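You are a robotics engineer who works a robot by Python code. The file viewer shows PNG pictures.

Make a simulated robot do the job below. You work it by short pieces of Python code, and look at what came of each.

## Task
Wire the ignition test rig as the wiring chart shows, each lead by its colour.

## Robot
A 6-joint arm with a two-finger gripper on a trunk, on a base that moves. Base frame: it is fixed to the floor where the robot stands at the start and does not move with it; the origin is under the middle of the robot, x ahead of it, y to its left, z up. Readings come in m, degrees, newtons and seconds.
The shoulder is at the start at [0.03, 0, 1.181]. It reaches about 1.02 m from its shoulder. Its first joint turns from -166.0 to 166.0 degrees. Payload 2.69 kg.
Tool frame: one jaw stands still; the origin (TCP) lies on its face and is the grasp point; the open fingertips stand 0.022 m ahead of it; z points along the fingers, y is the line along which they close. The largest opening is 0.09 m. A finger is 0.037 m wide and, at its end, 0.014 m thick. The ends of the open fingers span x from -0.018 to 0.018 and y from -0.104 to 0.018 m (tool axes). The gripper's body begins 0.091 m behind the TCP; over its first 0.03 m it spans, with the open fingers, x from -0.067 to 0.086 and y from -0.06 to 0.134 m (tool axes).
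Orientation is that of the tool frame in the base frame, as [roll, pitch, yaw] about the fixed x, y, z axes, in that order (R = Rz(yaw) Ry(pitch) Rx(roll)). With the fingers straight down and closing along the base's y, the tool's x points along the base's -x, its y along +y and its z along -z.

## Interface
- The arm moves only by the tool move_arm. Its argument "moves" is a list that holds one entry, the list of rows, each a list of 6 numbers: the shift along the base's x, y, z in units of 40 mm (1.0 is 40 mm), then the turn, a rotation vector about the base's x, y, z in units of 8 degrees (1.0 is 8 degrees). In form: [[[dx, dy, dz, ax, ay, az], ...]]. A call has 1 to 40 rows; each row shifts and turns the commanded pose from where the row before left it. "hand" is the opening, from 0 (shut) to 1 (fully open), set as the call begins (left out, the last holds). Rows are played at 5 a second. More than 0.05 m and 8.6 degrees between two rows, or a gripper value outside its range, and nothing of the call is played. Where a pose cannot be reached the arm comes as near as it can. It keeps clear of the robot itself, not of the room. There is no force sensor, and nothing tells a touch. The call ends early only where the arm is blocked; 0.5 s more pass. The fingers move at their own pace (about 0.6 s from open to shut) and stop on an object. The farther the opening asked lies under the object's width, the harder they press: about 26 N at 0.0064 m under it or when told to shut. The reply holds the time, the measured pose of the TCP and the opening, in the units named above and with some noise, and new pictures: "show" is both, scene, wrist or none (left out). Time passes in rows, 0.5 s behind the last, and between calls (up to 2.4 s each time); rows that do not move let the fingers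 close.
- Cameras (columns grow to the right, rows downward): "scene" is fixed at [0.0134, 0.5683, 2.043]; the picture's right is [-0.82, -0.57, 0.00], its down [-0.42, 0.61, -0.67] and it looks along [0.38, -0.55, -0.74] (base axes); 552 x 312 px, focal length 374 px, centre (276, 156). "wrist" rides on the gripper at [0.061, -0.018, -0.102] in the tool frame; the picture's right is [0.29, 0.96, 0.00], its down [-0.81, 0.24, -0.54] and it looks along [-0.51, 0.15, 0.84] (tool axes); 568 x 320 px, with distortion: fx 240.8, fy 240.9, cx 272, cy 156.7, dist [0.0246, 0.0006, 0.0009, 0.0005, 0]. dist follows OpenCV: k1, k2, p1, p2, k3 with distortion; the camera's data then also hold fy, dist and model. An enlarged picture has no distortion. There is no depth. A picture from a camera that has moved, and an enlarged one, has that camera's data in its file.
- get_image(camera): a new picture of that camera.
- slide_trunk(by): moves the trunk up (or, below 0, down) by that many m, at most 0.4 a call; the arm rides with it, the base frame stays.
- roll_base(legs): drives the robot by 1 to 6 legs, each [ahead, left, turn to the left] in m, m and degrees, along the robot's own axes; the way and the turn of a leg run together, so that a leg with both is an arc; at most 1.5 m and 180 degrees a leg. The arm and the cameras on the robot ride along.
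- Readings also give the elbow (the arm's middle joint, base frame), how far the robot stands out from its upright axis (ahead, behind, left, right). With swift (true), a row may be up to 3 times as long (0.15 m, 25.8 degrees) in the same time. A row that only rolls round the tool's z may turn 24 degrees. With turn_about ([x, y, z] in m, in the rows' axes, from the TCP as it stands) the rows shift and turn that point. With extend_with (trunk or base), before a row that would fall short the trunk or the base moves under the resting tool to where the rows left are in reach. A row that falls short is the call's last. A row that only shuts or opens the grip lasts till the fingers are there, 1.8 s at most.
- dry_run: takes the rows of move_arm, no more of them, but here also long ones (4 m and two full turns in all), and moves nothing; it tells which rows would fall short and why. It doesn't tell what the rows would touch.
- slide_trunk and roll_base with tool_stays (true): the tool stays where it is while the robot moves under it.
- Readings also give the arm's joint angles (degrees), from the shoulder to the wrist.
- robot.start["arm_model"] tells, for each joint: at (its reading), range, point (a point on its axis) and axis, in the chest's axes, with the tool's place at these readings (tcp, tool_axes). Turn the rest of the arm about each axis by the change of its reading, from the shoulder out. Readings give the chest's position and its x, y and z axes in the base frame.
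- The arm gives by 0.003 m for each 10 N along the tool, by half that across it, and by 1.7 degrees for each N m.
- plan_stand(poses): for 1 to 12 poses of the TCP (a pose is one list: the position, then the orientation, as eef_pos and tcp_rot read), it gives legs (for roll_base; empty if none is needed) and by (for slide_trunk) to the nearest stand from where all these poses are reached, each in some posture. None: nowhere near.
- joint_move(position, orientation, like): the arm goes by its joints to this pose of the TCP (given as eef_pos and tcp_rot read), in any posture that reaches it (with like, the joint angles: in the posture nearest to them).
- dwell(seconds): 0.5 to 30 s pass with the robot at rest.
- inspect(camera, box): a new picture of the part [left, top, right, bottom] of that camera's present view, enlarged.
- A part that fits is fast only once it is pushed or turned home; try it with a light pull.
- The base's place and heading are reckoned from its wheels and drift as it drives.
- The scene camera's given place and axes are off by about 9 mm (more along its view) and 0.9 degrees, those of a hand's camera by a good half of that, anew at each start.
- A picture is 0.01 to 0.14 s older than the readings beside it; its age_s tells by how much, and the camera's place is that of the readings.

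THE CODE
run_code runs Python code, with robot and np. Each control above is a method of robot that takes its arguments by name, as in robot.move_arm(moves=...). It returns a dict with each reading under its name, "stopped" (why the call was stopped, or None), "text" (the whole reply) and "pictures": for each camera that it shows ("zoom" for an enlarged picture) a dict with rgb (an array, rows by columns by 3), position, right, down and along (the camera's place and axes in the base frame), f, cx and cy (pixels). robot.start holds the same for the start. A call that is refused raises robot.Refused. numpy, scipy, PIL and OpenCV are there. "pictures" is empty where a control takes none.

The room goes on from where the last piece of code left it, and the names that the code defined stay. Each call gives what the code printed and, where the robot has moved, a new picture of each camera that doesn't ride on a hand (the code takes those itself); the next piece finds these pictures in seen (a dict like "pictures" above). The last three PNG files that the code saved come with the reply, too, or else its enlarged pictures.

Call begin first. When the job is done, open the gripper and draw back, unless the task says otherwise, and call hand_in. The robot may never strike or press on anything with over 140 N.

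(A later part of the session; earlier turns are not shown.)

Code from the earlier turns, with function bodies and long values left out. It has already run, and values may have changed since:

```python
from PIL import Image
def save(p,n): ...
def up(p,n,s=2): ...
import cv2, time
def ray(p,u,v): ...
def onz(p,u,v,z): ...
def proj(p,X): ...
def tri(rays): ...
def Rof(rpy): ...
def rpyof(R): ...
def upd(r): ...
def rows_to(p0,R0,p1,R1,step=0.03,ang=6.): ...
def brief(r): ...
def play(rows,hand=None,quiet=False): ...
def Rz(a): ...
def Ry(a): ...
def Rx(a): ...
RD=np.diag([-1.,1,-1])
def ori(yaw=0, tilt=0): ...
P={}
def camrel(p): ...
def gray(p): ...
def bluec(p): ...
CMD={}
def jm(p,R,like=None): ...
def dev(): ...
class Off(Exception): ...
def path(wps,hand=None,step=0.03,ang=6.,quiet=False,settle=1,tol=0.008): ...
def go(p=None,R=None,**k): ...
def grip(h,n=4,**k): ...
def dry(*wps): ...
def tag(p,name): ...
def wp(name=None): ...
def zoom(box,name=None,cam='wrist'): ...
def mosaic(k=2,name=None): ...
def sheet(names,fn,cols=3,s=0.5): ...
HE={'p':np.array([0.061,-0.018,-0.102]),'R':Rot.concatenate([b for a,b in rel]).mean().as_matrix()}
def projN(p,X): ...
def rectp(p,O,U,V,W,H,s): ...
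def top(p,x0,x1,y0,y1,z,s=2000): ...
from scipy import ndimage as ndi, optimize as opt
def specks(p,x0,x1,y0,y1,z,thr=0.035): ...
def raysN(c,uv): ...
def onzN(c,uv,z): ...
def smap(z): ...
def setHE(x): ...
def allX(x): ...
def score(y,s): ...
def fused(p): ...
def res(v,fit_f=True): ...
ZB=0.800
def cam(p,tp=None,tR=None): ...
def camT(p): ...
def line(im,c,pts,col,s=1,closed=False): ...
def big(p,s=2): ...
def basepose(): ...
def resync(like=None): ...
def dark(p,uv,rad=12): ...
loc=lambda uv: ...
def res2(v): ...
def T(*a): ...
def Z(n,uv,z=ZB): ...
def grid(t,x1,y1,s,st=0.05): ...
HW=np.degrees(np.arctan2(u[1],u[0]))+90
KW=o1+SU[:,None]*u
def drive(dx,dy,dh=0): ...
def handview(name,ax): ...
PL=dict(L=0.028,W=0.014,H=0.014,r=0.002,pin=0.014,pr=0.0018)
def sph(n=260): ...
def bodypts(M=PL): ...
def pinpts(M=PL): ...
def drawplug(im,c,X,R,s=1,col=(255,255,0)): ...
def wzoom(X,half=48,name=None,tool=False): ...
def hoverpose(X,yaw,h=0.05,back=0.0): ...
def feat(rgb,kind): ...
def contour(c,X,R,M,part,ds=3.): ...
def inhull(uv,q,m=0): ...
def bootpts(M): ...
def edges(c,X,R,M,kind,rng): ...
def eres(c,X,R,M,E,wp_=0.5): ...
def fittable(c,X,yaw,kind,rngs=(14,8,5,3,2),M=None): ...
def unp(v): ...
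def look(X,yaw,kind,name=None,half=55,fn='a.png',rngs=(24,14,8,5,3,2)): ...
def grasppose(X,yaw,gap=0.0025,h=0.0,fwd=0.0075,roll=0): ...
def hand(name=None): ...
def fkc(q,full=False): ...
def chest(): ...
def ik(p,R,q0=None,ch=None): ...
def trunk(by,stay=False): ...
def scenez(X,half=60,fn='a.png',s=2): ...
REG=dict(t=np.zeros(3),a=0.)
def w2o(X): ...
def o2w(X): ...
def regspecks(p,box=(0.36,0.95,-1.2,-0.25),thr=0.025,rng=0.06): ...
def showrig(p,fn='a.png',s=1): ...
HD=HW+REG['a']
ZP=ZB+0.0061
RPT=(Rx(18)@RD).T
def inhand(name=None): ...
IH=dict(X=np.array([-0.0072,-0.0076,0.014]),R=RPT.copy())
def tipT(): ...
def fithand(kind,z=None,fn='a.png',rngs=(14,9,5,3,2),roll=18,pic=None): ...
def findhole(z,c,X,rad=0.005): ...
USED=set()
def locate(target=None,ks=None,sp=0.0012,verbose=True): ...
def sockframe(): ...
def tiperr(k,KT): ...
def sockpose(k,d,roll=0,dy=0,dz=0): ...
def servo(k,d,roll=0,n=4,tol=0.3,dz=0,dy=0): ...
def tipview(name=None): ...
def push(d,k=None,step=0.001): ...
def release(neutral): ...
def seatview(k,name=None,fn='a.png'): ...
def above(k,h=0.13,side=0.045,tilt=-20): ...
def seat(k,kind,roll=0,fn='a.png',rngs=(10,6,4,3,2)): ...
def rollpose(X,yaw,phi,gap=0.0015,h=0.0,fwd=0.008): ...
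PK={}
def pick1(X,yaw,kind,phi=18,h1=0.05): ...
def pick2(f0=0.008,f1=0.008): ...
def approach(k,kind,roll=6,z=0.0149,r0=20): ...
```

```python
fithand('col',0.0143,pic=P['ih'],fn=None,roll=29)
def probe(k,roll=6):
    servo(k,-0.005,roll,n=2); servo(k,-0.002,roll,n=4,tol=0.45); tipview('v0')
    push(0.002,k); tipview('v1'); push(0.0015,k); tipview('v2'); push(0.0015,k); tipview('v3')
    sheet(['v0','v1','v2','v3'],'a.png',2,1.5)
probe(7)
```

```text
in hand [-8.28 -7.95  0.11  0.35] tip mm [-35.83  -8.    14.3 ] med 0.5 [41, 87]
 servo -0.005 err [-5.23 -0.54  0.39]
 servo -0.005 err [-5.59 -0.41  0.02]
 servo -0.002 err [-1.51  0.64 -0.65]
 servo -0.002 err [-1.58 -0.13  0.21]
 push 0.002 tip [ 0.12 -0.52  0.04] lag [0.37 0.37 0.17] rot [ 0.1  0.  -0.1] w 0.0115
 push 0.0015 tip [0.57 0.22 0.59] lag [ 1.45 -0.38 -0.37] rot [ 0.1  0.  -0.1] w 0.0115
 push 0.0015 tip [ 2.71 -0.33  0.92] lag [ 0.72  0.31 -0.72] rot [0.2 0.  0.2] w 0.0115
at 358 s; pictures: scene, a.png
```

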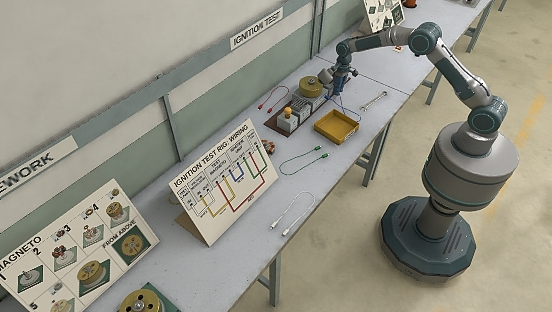

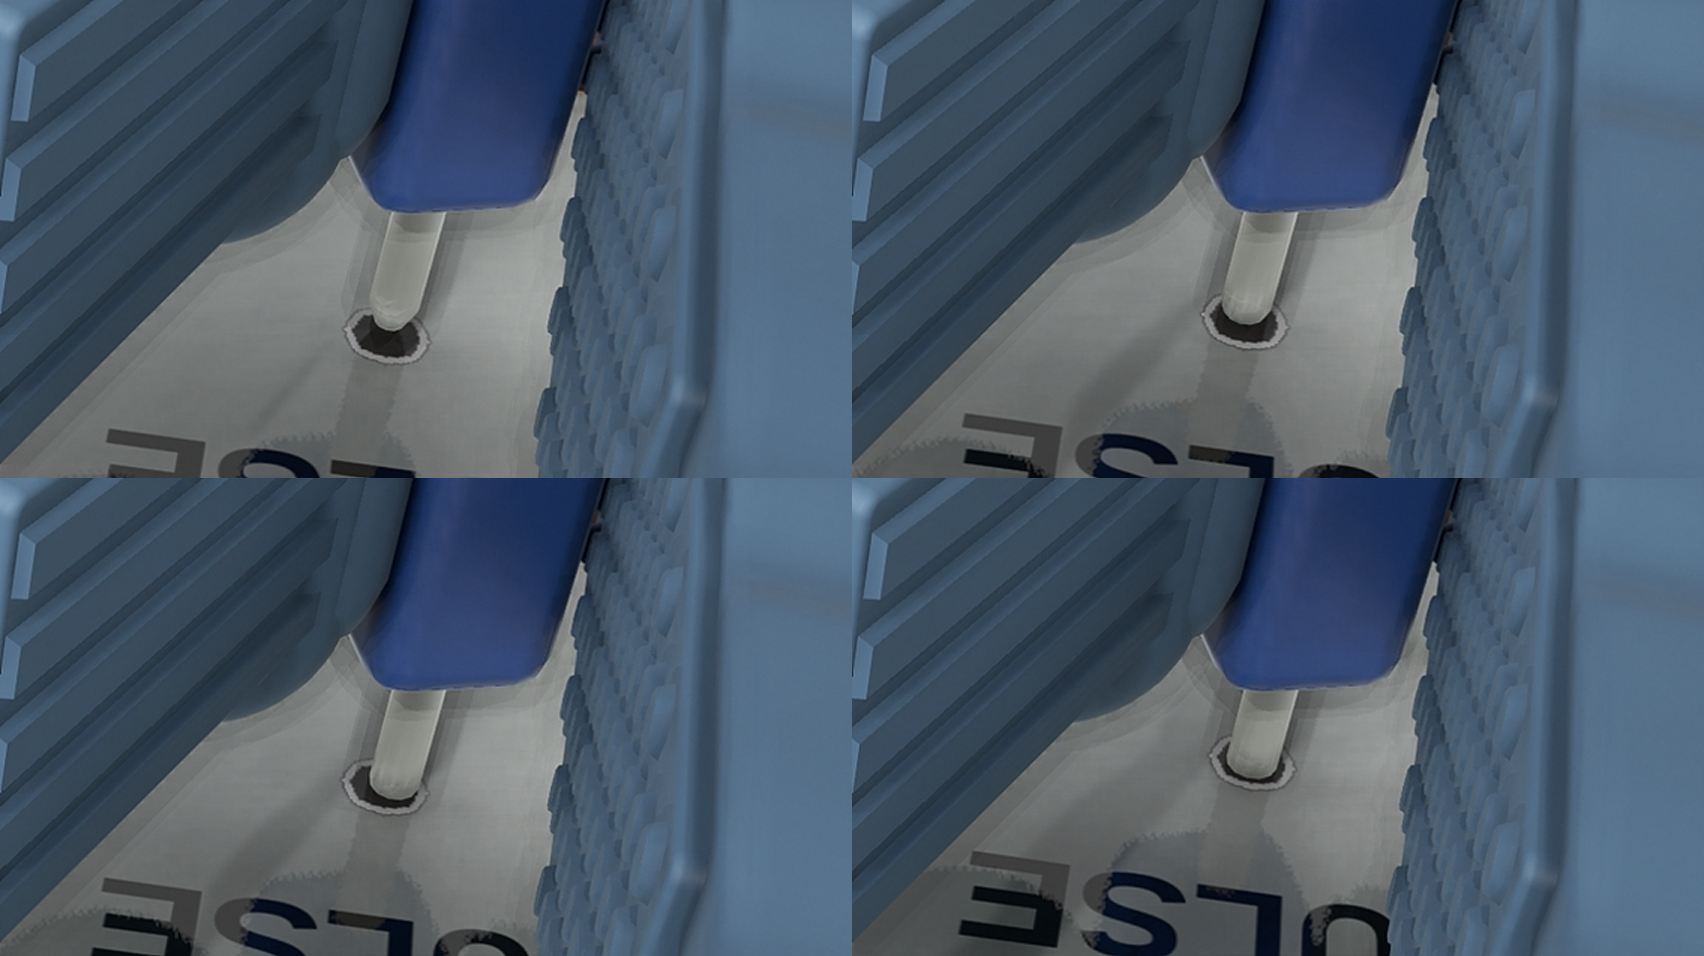

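```python
def slip(p,kind):
    c=camT(p); H,W=p['rgb'].shape[:2]; bad=np.ones((H,W),np.uint8)
    poly=projN(c,np.array([[-0.012,-0.0115,0.01],[-0.03,-0.0115,0.01],[-0.03,-0.0035,0.01],[-0.012,-0.0035,0.01]])); cv2.fillPoly(bad,[poly.astype(np.int32)],0); c['bad']=bad>0
    x=np.array([PK.get('slip',0.)]); f=lambda x:(IH['X']-IH['R'][:,0]*x[0]/1e3,IH['R']); M=dict(PL,pin=0.0021,pr=0.0001)
    for rng in (14,6,3):
        E=[e for e in edges(c,*f(x),M,kind,rng) if e[0]=='body']
        x=opt.least_squares(lambda x:eres(c,*f(x),M,E),x,loss='cauchy',f_scale=max(0.7,rng/4)).x
    PK['slip']=x[0]; return x[0]
def home(k,kind,zc):
    old=IH['X'].copy(); s=(zc-HE['p'][2])/(old[2]-HE['p'][2]); t=tipT(); s=(zc-HE['p'][2])/(t[2]-HE['p'][2]); IH['X']=old+(HE['p']+(t-HE['p'])*s-t)
    PK['slip']=0.; s0=slip(tipview('v0'),kind); log=[]
    for i in range(12):
        e=push(0.002 if (not log or log[-1][0]<12) else 0.0012,k,); sl=slip(tipview('v1' if i<3 else 'v2'),kind)-s0; lag=(sockframe().T@(CMD['p']+CMD['R']@tipT()-w2o(KW[k-1])))[0]*1e3-e[0]
        log.append((e[0]-sl,sl,lag)); print('   depth %.2f slip %.2f lag %.2f'%log[-1])
        if sl>0.6 or lag>6: break
    push(-(lag+2.2)/1e3,k); sl=slip(tipview('v3'),kind)-s0; print('slip after pull',round(sl,2))
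    sheet(['v0','v1','v2','v3'],'a.png',2,1.5)
home(7,'col',0.0151)
```

```text
push 0.002 tip [ 4.56 -0.13 -0.03] lag [ 1.58  0.23 -0.61] rot [0.2 0.1 0.2] w 0.0115
   depth 4.55 slip 0.00 lag 1.56
 push 0.002 tip [ 6.58 -0.1  -0.03] lag [ 1.5   0.17 -0.56] rot [0.2 0.  0.2] w 0.0115
   depth 6.55 slip 0.03 lag 1.54
 push 0.002 tip [ 7.97  0.2  -0.39] lag [ 2.2  -0.16 -0.37] rot [ 0.3  0.4 -0. ] w 0.0115
   depth 7.89 slip 0.08 lag 2.15
 push 0.002 tip [ 8.37 -0.34  0.31] lag [ 3.6   0.26 -1.06] rot [ 0.   0.4 -0.1] w 0.0115
   depth 8.29 slip 0.08 lag 3.75
 push 0.002 tip [10.02 -0.07  0.1 ] lag [ 3.81 -0.07 -0.88] rot [ 0.   0.5 -0.1] w 0.0115
   depth 9.94 slip 0.08 lag 4.09
 push 0.002 tip [13.15  0.06 -0.07] lag [ 2.78 -0.18 -0.71] rot [ 0.   0.5 -0.1] w 0.0115
   depth 13.14 slip 0.01 lag 2.96
 push 0.0012 tip [13.91  0.05 -0.09] lag [ 3.38 -0.14 -0.68] rot [ 0.1  0.4 -0.2] w 0.0115
   depth 13.95 slip -0.04 lag 3.41
 push 0.0012 tip [14.22  0.03 -0.12] lag [ 4.19 -0.14 -0.7 ] rot [ 0.1  0.5 -0.2] w 0.0115
   depth 14.22 slip 0.01 lag 4.29
 push 0.0012 tip [14.23  0.03 -0.12] lag [ 5.37 -0.17 -0.78] rot [ 0.1  0.7 -0.3] w 0.0115
   depth 14.18 slip 0.05 lag 5.49
 push 0.0012 tip [14.22  0.06 -0.11] lag [ 6.59 -0.18 -0.84] rot [ 0.1  0.8 -0.3] w 0.0115
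   depth 14.18 slip 0.04 lag 6.70
 push -0.008896504838776792 tip [14.24  0.03 -0.1 ] lag [-1.97  0.07 -0.35] rot [ 0.2 -0.3  0.1] w 0.0115
slip after pull -0.02
at 369 s; pictures: scene, a.png
```

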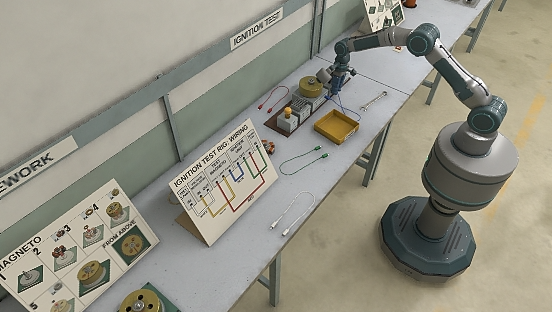

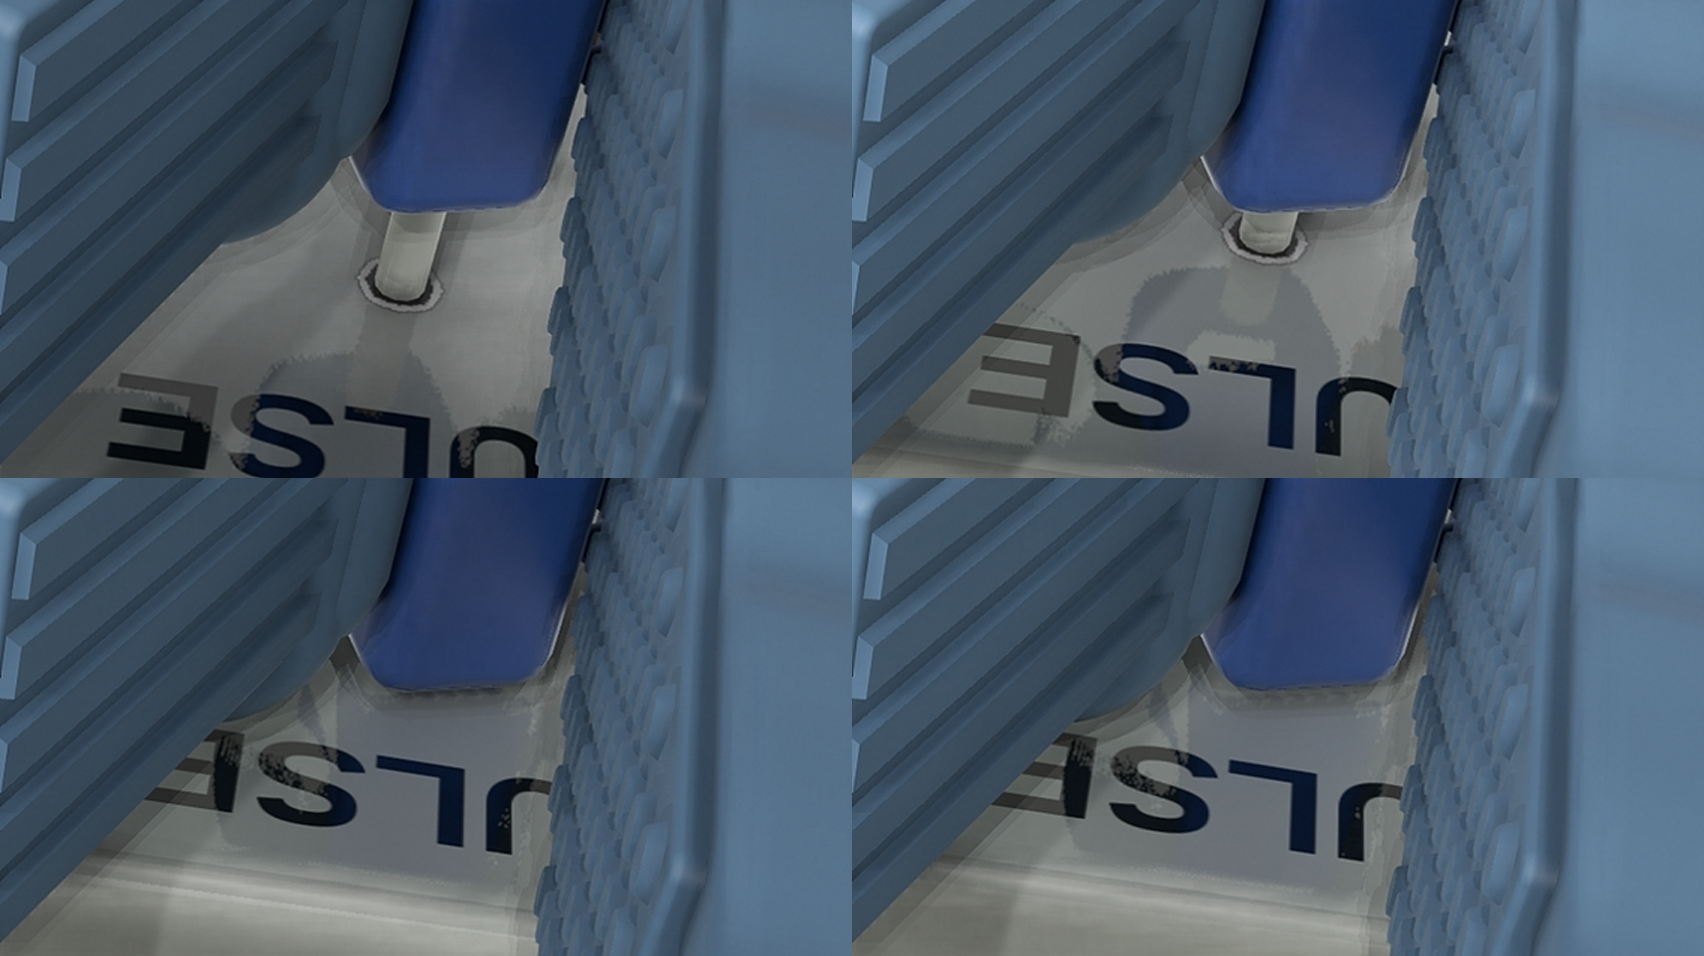

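```python
release(0.002); USED.add(7)
go([0.58,-0.85,0.99],ori(HD,-10),hand=0.8,settle=3)
KT=locate(None,sp=0.003); seat(7,'col',-23); save(mosaic(2),'b.png'); scenez([0.5,-0.8,0.82],55,'c.png');
```

```text
t 375.1 cmd [ 0.5979 -0.89    0.9286] dev mm [-1.4  0.3  0.2] deg [-0.1  0.2  0.1] w 0.0165 q [2.8, 45.1, 0.0, 71.7, 6.6, 63.3, -2.7]
t 376.4 cmd [ 0.58 -0.85  0.99] dev mm [0.9 1.7 0.2] deg [-0.1 -0.1 -0. ] w 0.0719 q [-2.5, 46.7, 0.0, 59.4, 0.9, 83.7, 5.6]
holes [1, 2, 3, 4, 8, 9] shift [ 0.12 -0.77  0.52 -0.16] res [-1.1 -0.3  0.2 -0.2  0.5  0.1  0.7  0.1  0.1  0.2 -0.5  0.2]
socket 7 gap mm 0.04 roll -23.7 side -0.4 med 0.48
at 376 s; pictures: scene, a.png, b.png, c.png
```

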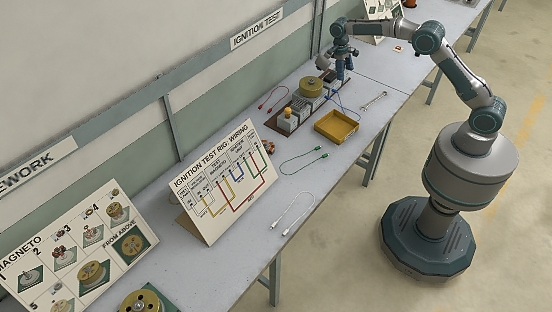

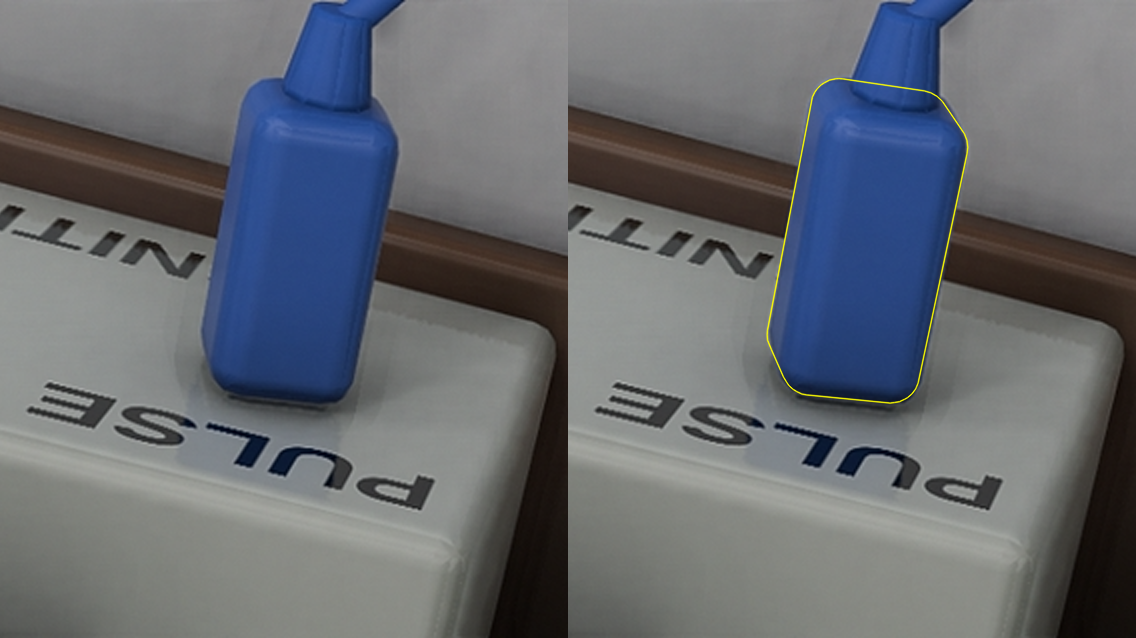

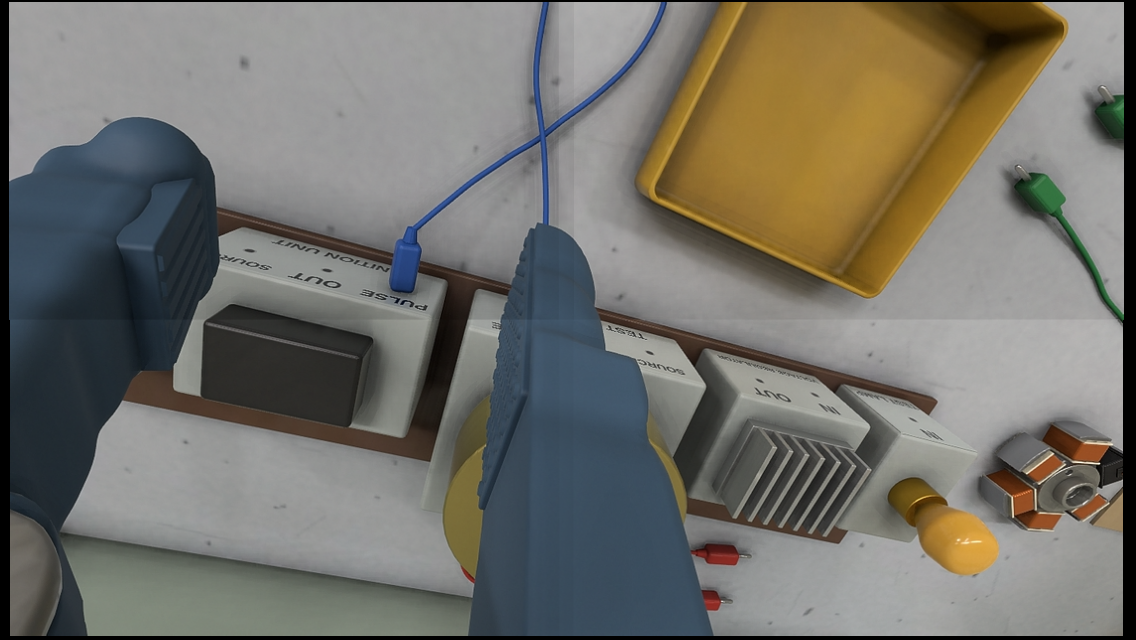

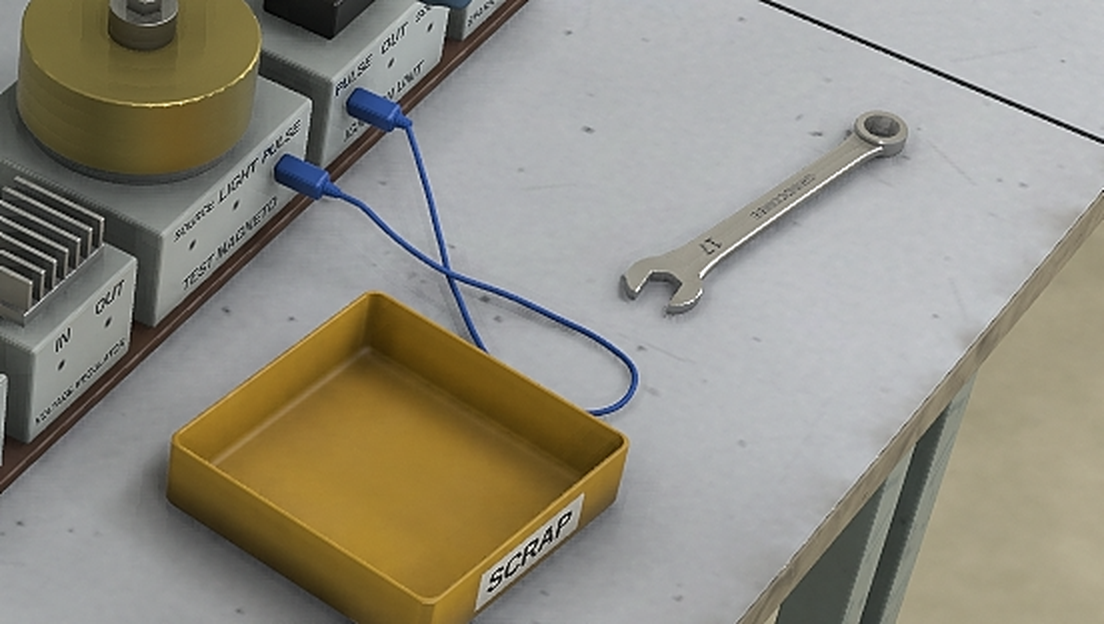

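```python
for ch in (None,[-0.1,-0.7,1.0],[-0.12,-0.55,1.0],[-0.15,-0.5,1.0]):
    print(ch,ik(*rollpose([0.452,-0.50],-113,18),ch=ch),ik(*rollpose([0.505,-0.518],-113,18),ch=ch))
```

```text
None (array([-41.5,  48.8,   0. ,  85.4, -25.5,  40.8, 174. ]), 0.0) (array([-37.2,  52.3,   0. ,  78. , -23.4,  43. , 167.3]), 0.0)
[-0.1, -0.7, 1.0] (array([-26.6,  33.4,   0. , 108.5, -28.5,  29.3, 163.6]), 0.0) (array([-22.5,  37.6,   0. , 100.3, -24.6,  31.8, 155.4]), 0.0)
[-0.12, -0.55, 1.0] (array([ -9.7,  30.8,   0. , 113.8, -25.9,  22.2, 145.6]), 0.0) (array([ -6.8,  35.7,   0. , 104.1, -20.3,  26. , 137.1]), 0.0)
[-0.15, -0.5, 1.0] (array([ -3.6,  33.1,   0. , 109.2, -20.6,  22.9, 134.6]), 0.0) (array([ -1.5,  38.4,   0. ,  98.7, -15.9,  27.4, 127.6]), 0.0)
at 376 s; pictures: none, as the robot has not moved
```

```python
go([0.45,-0.87,1.08],ori(-3,0))
drive(-0.02,0.33,-0.6)
go([0.44,-0.52,1.05],ori(-3,-10),settle=3); m=mosaic(2); regspecks(m); REG['t'][2]=0
Image.fromarray(grid(top(cam(m),0.36,0.66,-0.66,-0.26,ZP,2500),0.66,-0.26,2500,0.02)).save('a.png')
```

```text
t 378.1 cmd [ 0.45 -0.87  1.08] dev mm [ 1.5  1.2 -1. ] deg [-0.1  0.1  0.1] w 0.0719 q [-1.7, 17.6, 0.0, 93.8, -0.1, 68.6, 5.4]
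[-0.1333, -0.5582, 1.1] None [0.4227, -0.5327, 1.0794] [-179.7, -0.2, 177.3]
t 381.5 p [0.422, -0.5325, 1.0796] rpy [-179.8, -0.3, 177.0] w 0.0719 q [-1.6, 17.7, 0.0, 93.5, -0.2, 68.9, 5.8] stop None
t 382.7 cmd [ 0.44 -0.52  1.05] dev mm [-0.2  0.2  0.3] deg [-0.1  0.1  0. ] w 0.0719 q [-2.4, 26.9, 0.0, 84.7, 1.0, 78.3, 6.2]
specks 43 matched 12 score 11.4 [-0.0036 -0.0088  0.6152] rms 0.15
at 383 s; pictures: scene, a.png
```

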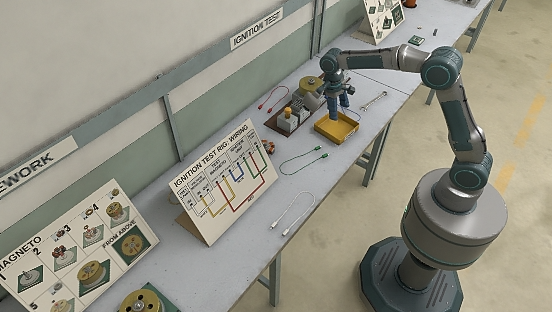

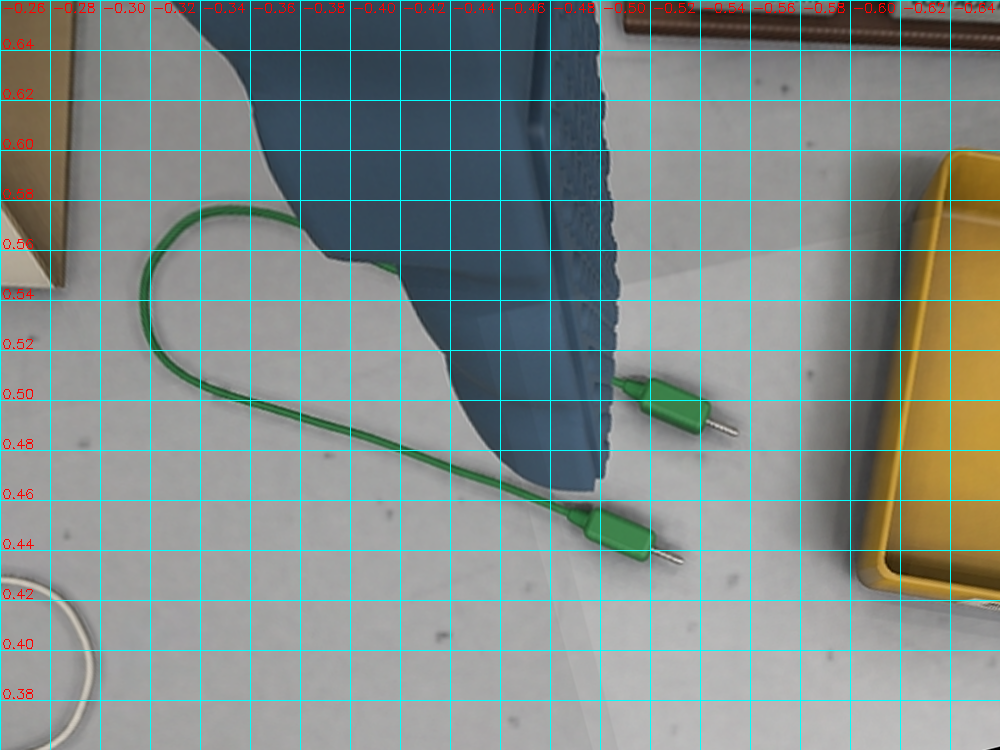

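```python
def pick2(f0=0.008,f1=0.008):
    X,yaw,phi=PK['X'],PK['yaw'],PK['phi']
    go(*rollpose(X,yaw,phi,0.0015,0.018,f0),hand=0.225,settle=2,step=0.005,quiet=True)
    go(*rollpose(X,yaw,phi,0.001,0.005,f0),settle=2,step=0.004)
    X2,y2=look(X,yaw,PK['kind'],half=75,fn=None,rngs=(12,8,5,3,2)); hand('g0')
    if np.linalg.norm(X2-X)<0.004: X=X2
    else: print('look rejected')
    go(*rollpose(X,yaw,phi,-0.0003,0.004,f1),settle=2,step=0.002,quiet=True)
    go(*rollpose(X,yaw,phi,-0.0003,0.0,f1),settle=2,step=0.002); hand('g1')
    grip(0.11,4,quiet=True); grip(0.05,3); hand('g2')
    go(CMD['p']+[0,0,0.015],step=0.005,settle=2); hand('g3')
    sheet(['g0','g1','g2','g3'],'a.png',2,1.5)
go([0.44,-0.51,0.98],ori(-113,0))
pick1([0.446,-0.508],-113,'col')
```

```text
t 386.9 cmd [ 0.44 -0.51  0.98] dev mm [ 0.2  1.2 -1.1] deg [-0.1  0.  -0.1] w 0.0719 q [-4.0, 25.2, 0.0, 98.5, -0.2, 56.0, 118.3]
t 388.7 cmd [ 0.4523 -0.502   0.8709] dev mm [ 2.3  0.6 -0.1] deg [-0.  -0.  -0.2] w 0.0453 q [-8.7, 30.0, 0.0, 113.1, -25.3, 23.5, 145.1]
plug [ 0.4446 -0.5083  0.8061] -113.0 med 0.33 124 in tool mm [ -9.4 -25.1  60.1]
t 390.2 cmd [ 0.45   -0.5025  0.8409] dev mm [-0.7 -0.3  0.9] deg [-0.1  0.2  0.2] w 0.0321 q [-8.7, 32.8, 0.0, 114.5, -29.8, 19.7, 149.5]
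plug [ 0.4458 -0.5083  0.8061] -113.3 med 0.47 179 in tool mm [ -7.1 -11.8  33.3]
at 390 s; pictures: scene, a.png, b.png
```

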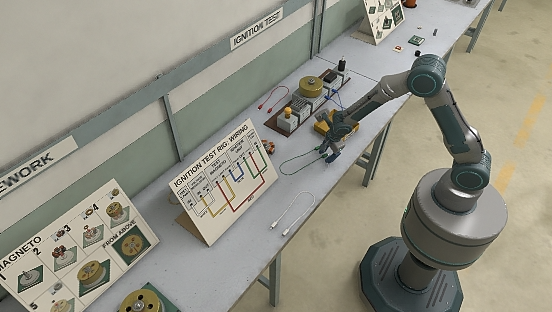

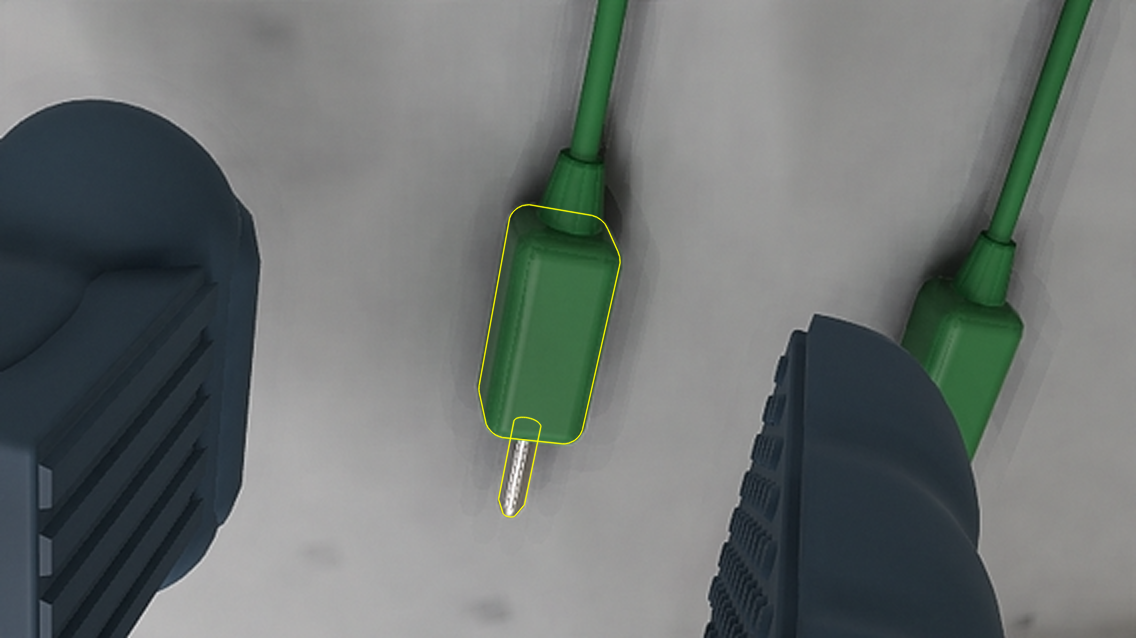

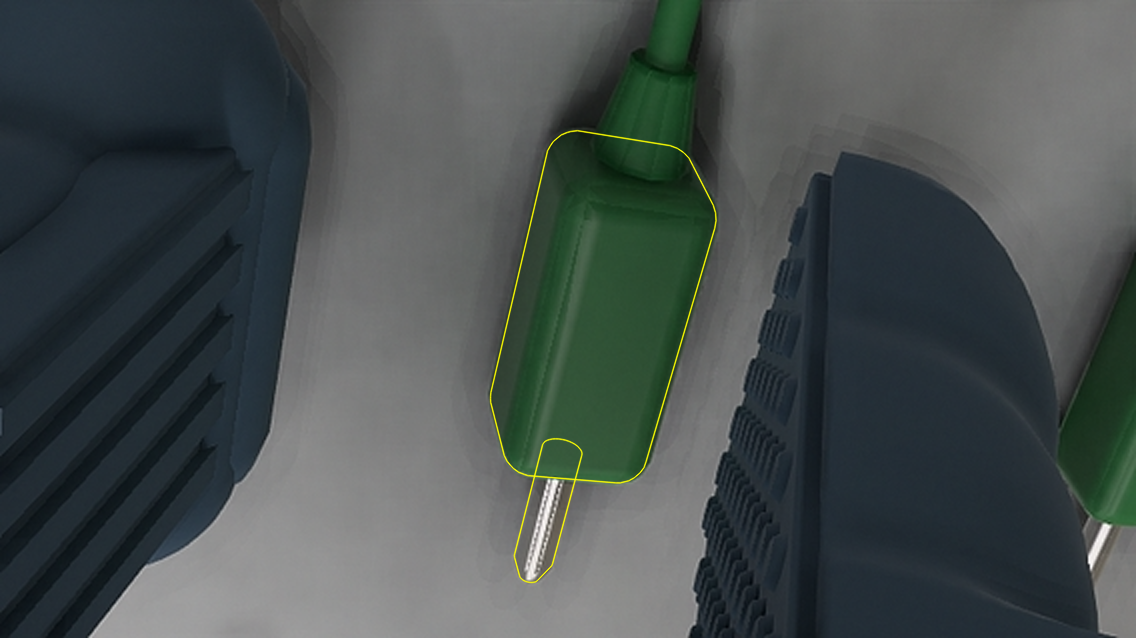

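```python
pick2()
```

```text
t 392.4 cmd [ 0.4536 -0.5031  0.8259] dev mm [-0.5 -1.6  0.7] deg [-0.1  0.1  0.2] w 0.0201 q [-8.6, 34.7, 0.0, 113.9, -31.8, 18.8, 152.0]
plug [ 0.4462 -0.508   0.8061] -113.2 med 0.49 191 in tool mm [ -6.7 -10.8  18. ]
t 394.2 cmd [ 0.4526 -0.5013  0.8209] dev mm [-0.8 -1.8  1.1] deg [0.1 0.2 0.2] w 0.0192 q [-8.7, 35.2, 0.0, 113.8, -32.0, 18.5, 152.3]
t 396.6 cmd [ 0.4526 -0.5013  0.8209] dev mm [ 0.2 -0.4  1.6] deg [-0.2 -0.1  0.3] w 0.0116 q [-8.8, 35.2, 0.0, 114.2, -33.7, 17.9, 154.1]
t 397.7 cmd [ 0.4526 -0.5013  0.8359] dev mm [-1.1 -0.2 -1.3] deg [-0.2 -0.1  0.3] w 0.0116 q [-8.9, 33.7, 0.0, 114.1, -31.1, 19.3, 151.6]
at 398 s; pictures: scene, a.png
```

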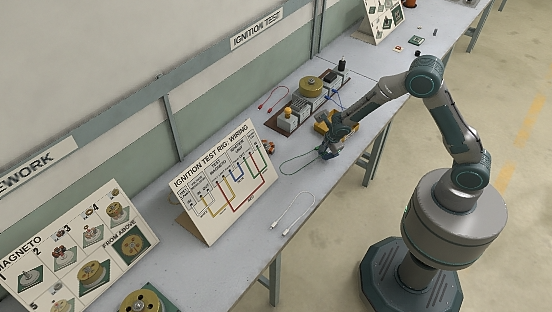

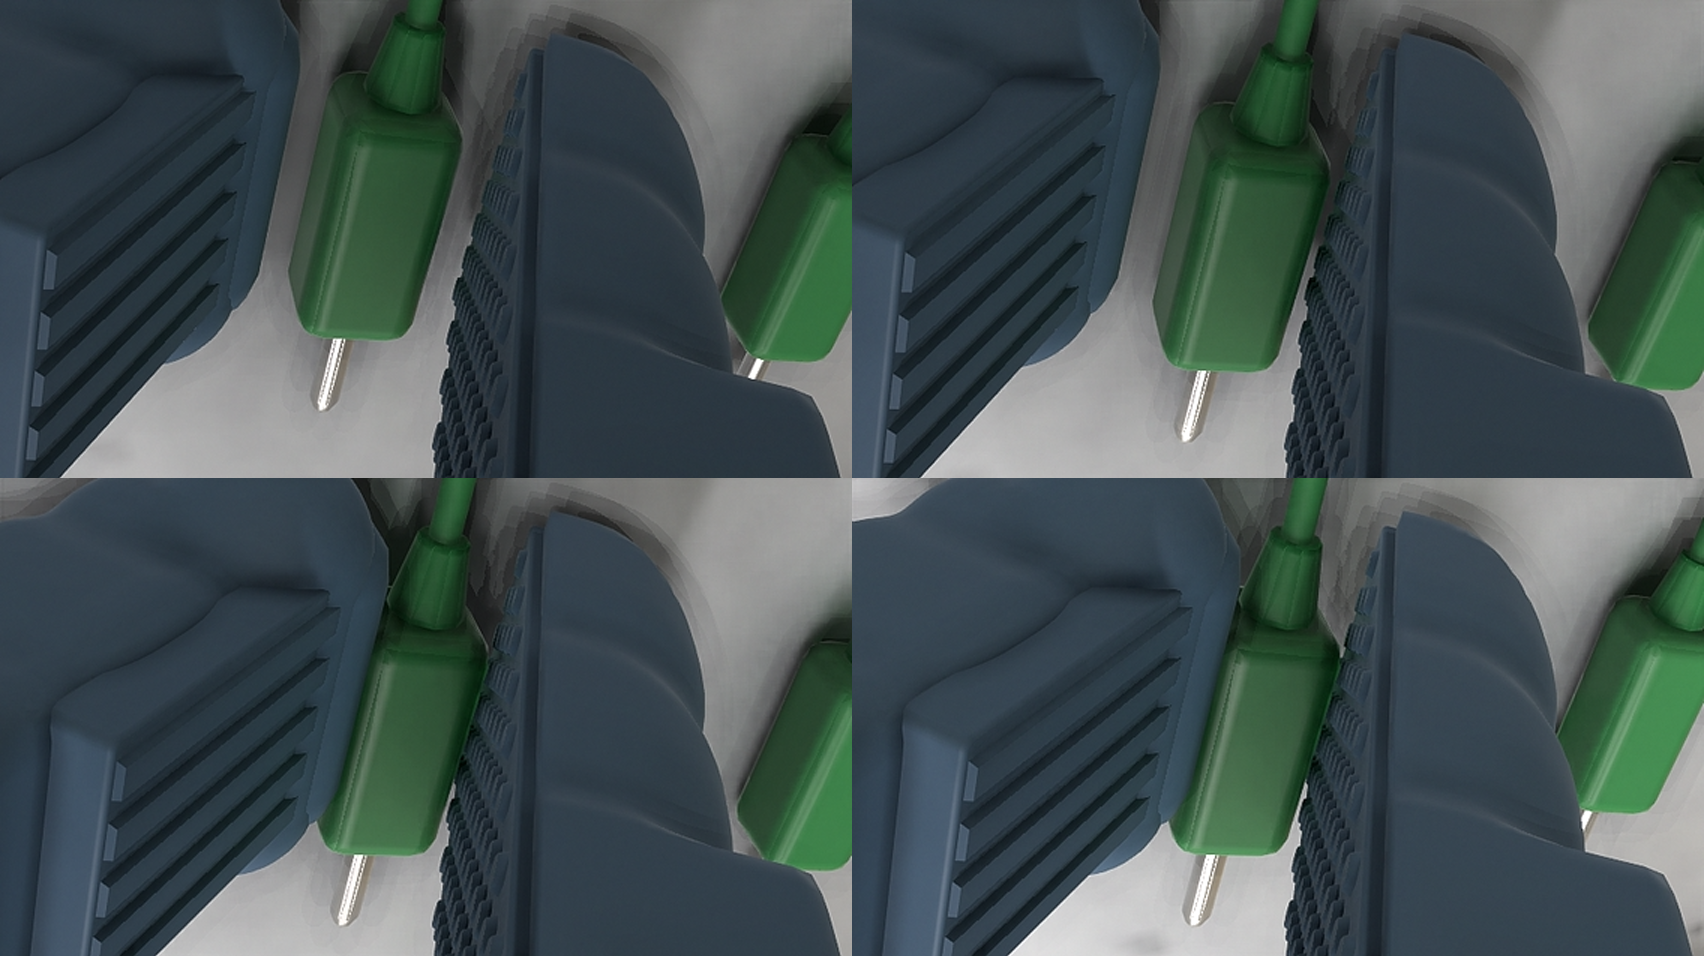

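```python
go([0.48,-0.50,1.0],step=0.015)
trunk(0.2,True)
go([0.48,-0.50,1.2],step=0.015); go([0.48,-0.52,1.39],ori(-113,0),step=0.01,settle=3)
go([0.50,-0.54,1.40],ori(-3,0),step=0.01,ang=5)
scenez([0.48,-0.52,1.05],110,'a.png')
drive(0.03,-0.42,-0.8)
go([0.54,-1.0,1.34],ori(-3,0),step=0.01,settle=8)
m=mosaic(3,'m1'); regspecks(m,thr=0.02); showrig(m,'b.png')
```

```text
t 400.5 cmd [ 0.48 -0.5   1.  ] dev mm [ 0.4 -0.2 -1. ] deg [-0.1 -0.1  0.3] w 0.0116 q [-8.4, 21.8, 0.0, 102.5, -14.8, 41.1, 132.7]
trunk [-0.312, 0.228] dev [ 1.6 -0.6 -2.1]
t 407.4 cmd [ 0.48 -0.5   1.2 ] dev mm [ 1.1  1.2 -2. ] deg [-0.1 -0.1  0.3] w 0.0112 q [-8.6, 21.8, 0.0, 102.6, -15.0, 41.0, 132.9]
t 412.3 cmd [ 0.48 -0.52  1.39] dev mm [ 1.6  0.8 -2.3] deg [-0.   0.2 -0. ] w 0.0112 q [-2.6, 24.8, 0.0, 66.2, 0.0, 89.0, 116.7]
t 417.2 cmd [ 0.5  -0.54  1.4 ] dev mm [ 0.5 -1.4 -1.3] deg [ 0.1  0.1 -0. ] w 0.0115 q [-0.4, 28.2, 0.0, 59.2, 0.1, 92.6, 4.4]
[-0.097, -0.9803, 0.7] None [0.5351, -0.9638, 1.3982] [-179.9, 0.1, 176.7]
t 422.3 p [0.535, -0.9642, 1.3987] rpy [-179.9, 0.1, 177.1] w 0.0111 q [-0.7, 28.0, 0.0, 59.6, -0.1, 92.1, 4.3] stop None
t 425.6 cmd [ 0.54 -1.    1.34] dev mm [ 1. -1.  0.] deg [-0.1  0.   0.1] w 0.0111 q [2.8, 28.5, 0.0, 67.6, -0.1, 83.6, 0.8]
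specks 134 matched 33 score 29.9 [-0.0065 -0.0047  0.6252] rms 0.19
at 426 s; pictures: scene, a.png, b.png
```

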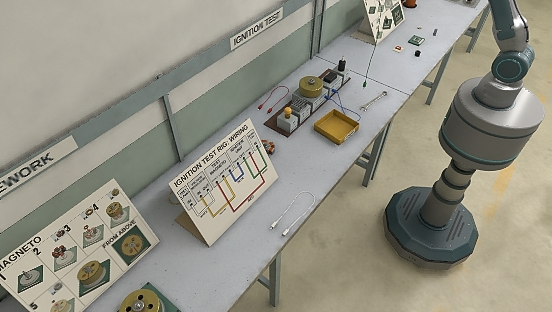

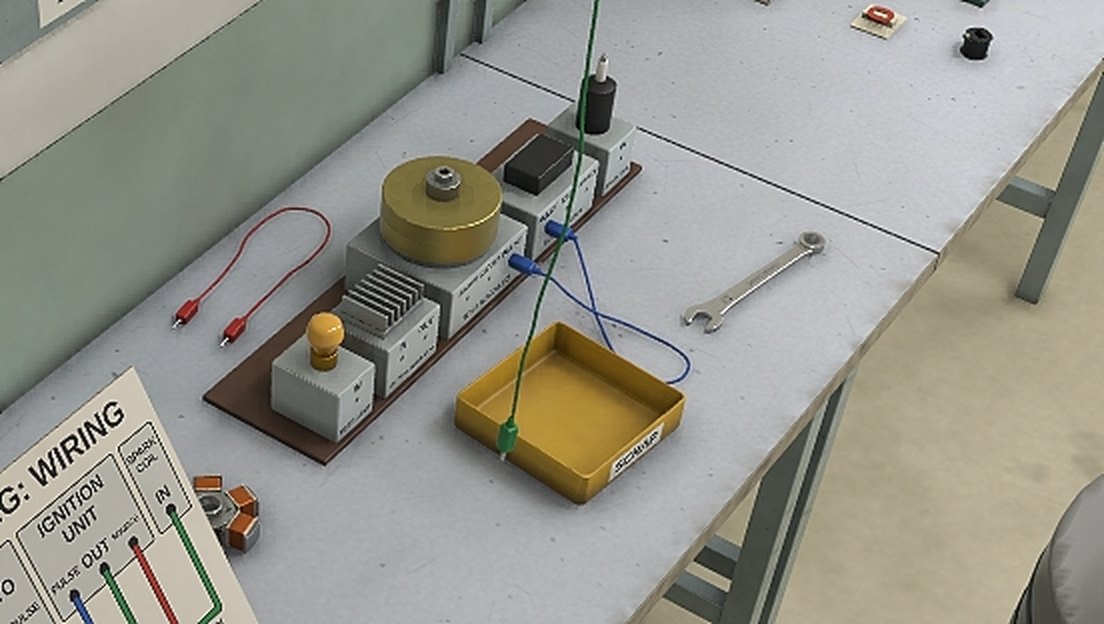

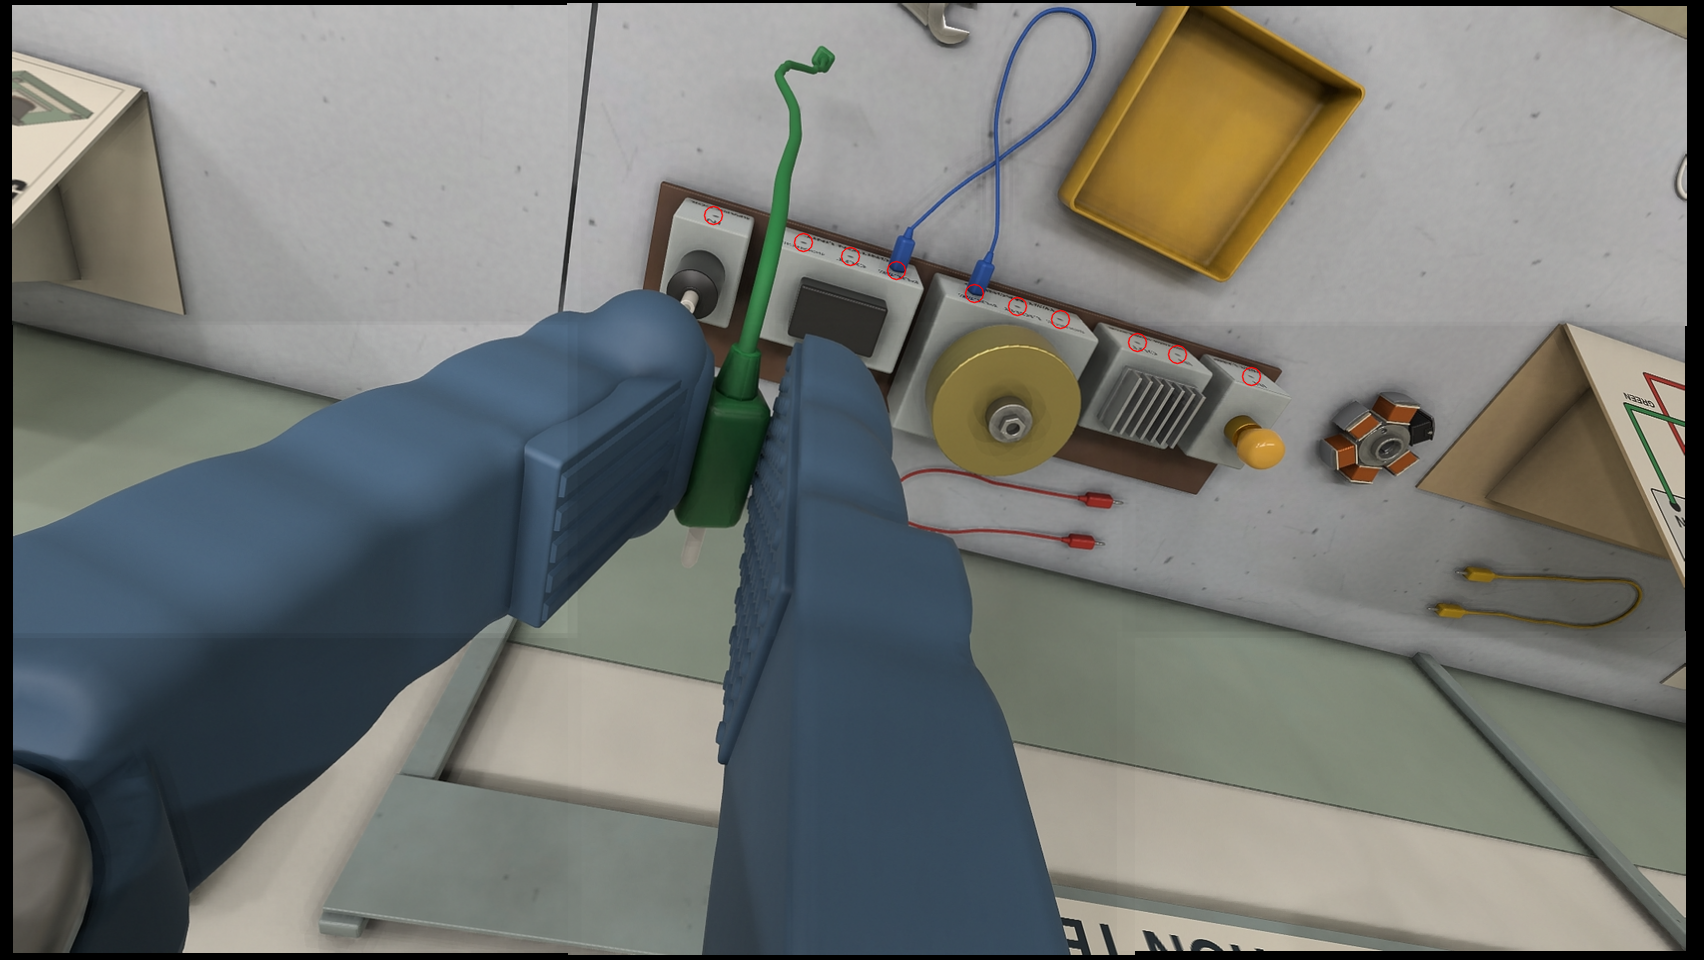

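```python
def lay(x,y,Xv,z0=1.30):
    go([x,y,z0],step=0.008,settle=8,quiet=True)
    go([x-0.01,y,z0-0.03],step=0.004,settle=2,quiet=True); f2=scenez(Xv,46,None)
    go([x-0.05,y,z0-0.07],step=0.006,settle=2,quiet=True)
    go([x-0.10,y,z0-0.12],step=0.008,settle=2); f4=scenez(Xv,46,None)
    return [f2['rgb'],f4['rgb']]
HD=HW+REG['a']; Xv=[0.5,-1.0,0.83]
fs=lay(0.612,-1.085,Xv)
trunk(-0.2,True)
go([0.50,-1.04,1.08],ori(HD,0),step=0.01,settle=2); fs.append(scenez(Xv,46,None)['rgb'])
go([0.53,-0.96,0.98],step=0.01,settle=2); fs.append(scenez(Xv,46,None)['rgb'])
sheet(fs,'a.png',2,1.5); up(wp(),'b.png')
```

```text
t 438.6 cmd [ 0.512 -1.085  1.18 ] dev mm [-0.1  1.  -2. ] deg [-0.   0.   0.1] w 0.0111 q [11.0, 30.8, 0.0, 89.2, 0.0, 59.8, -7.4]
trunk [-0.113, 0.427] dev [ 0.2  1.7 -0.2]
t 445.4 cmd [ 0.5  -1.04  1.08] dev mm [-0.5  0.9 -1.4] deg [0.  0.1 0.2] w 0.0111 q [6.9, 24.1, 0.0, 84.6, -0.1, 71.2, -3.8]
t 448.8 cmd [ 0.53 -0.96  0.98] dev mm [ 1.2  0.7 -0.4] deg [0.  0.1 0.2] w 0.0111 q [-1.1, 32.1, 0.0, 87.1, -0.1, 60.6, 4.2]
at 449 s; pictures: scene, a.png, b.png
```

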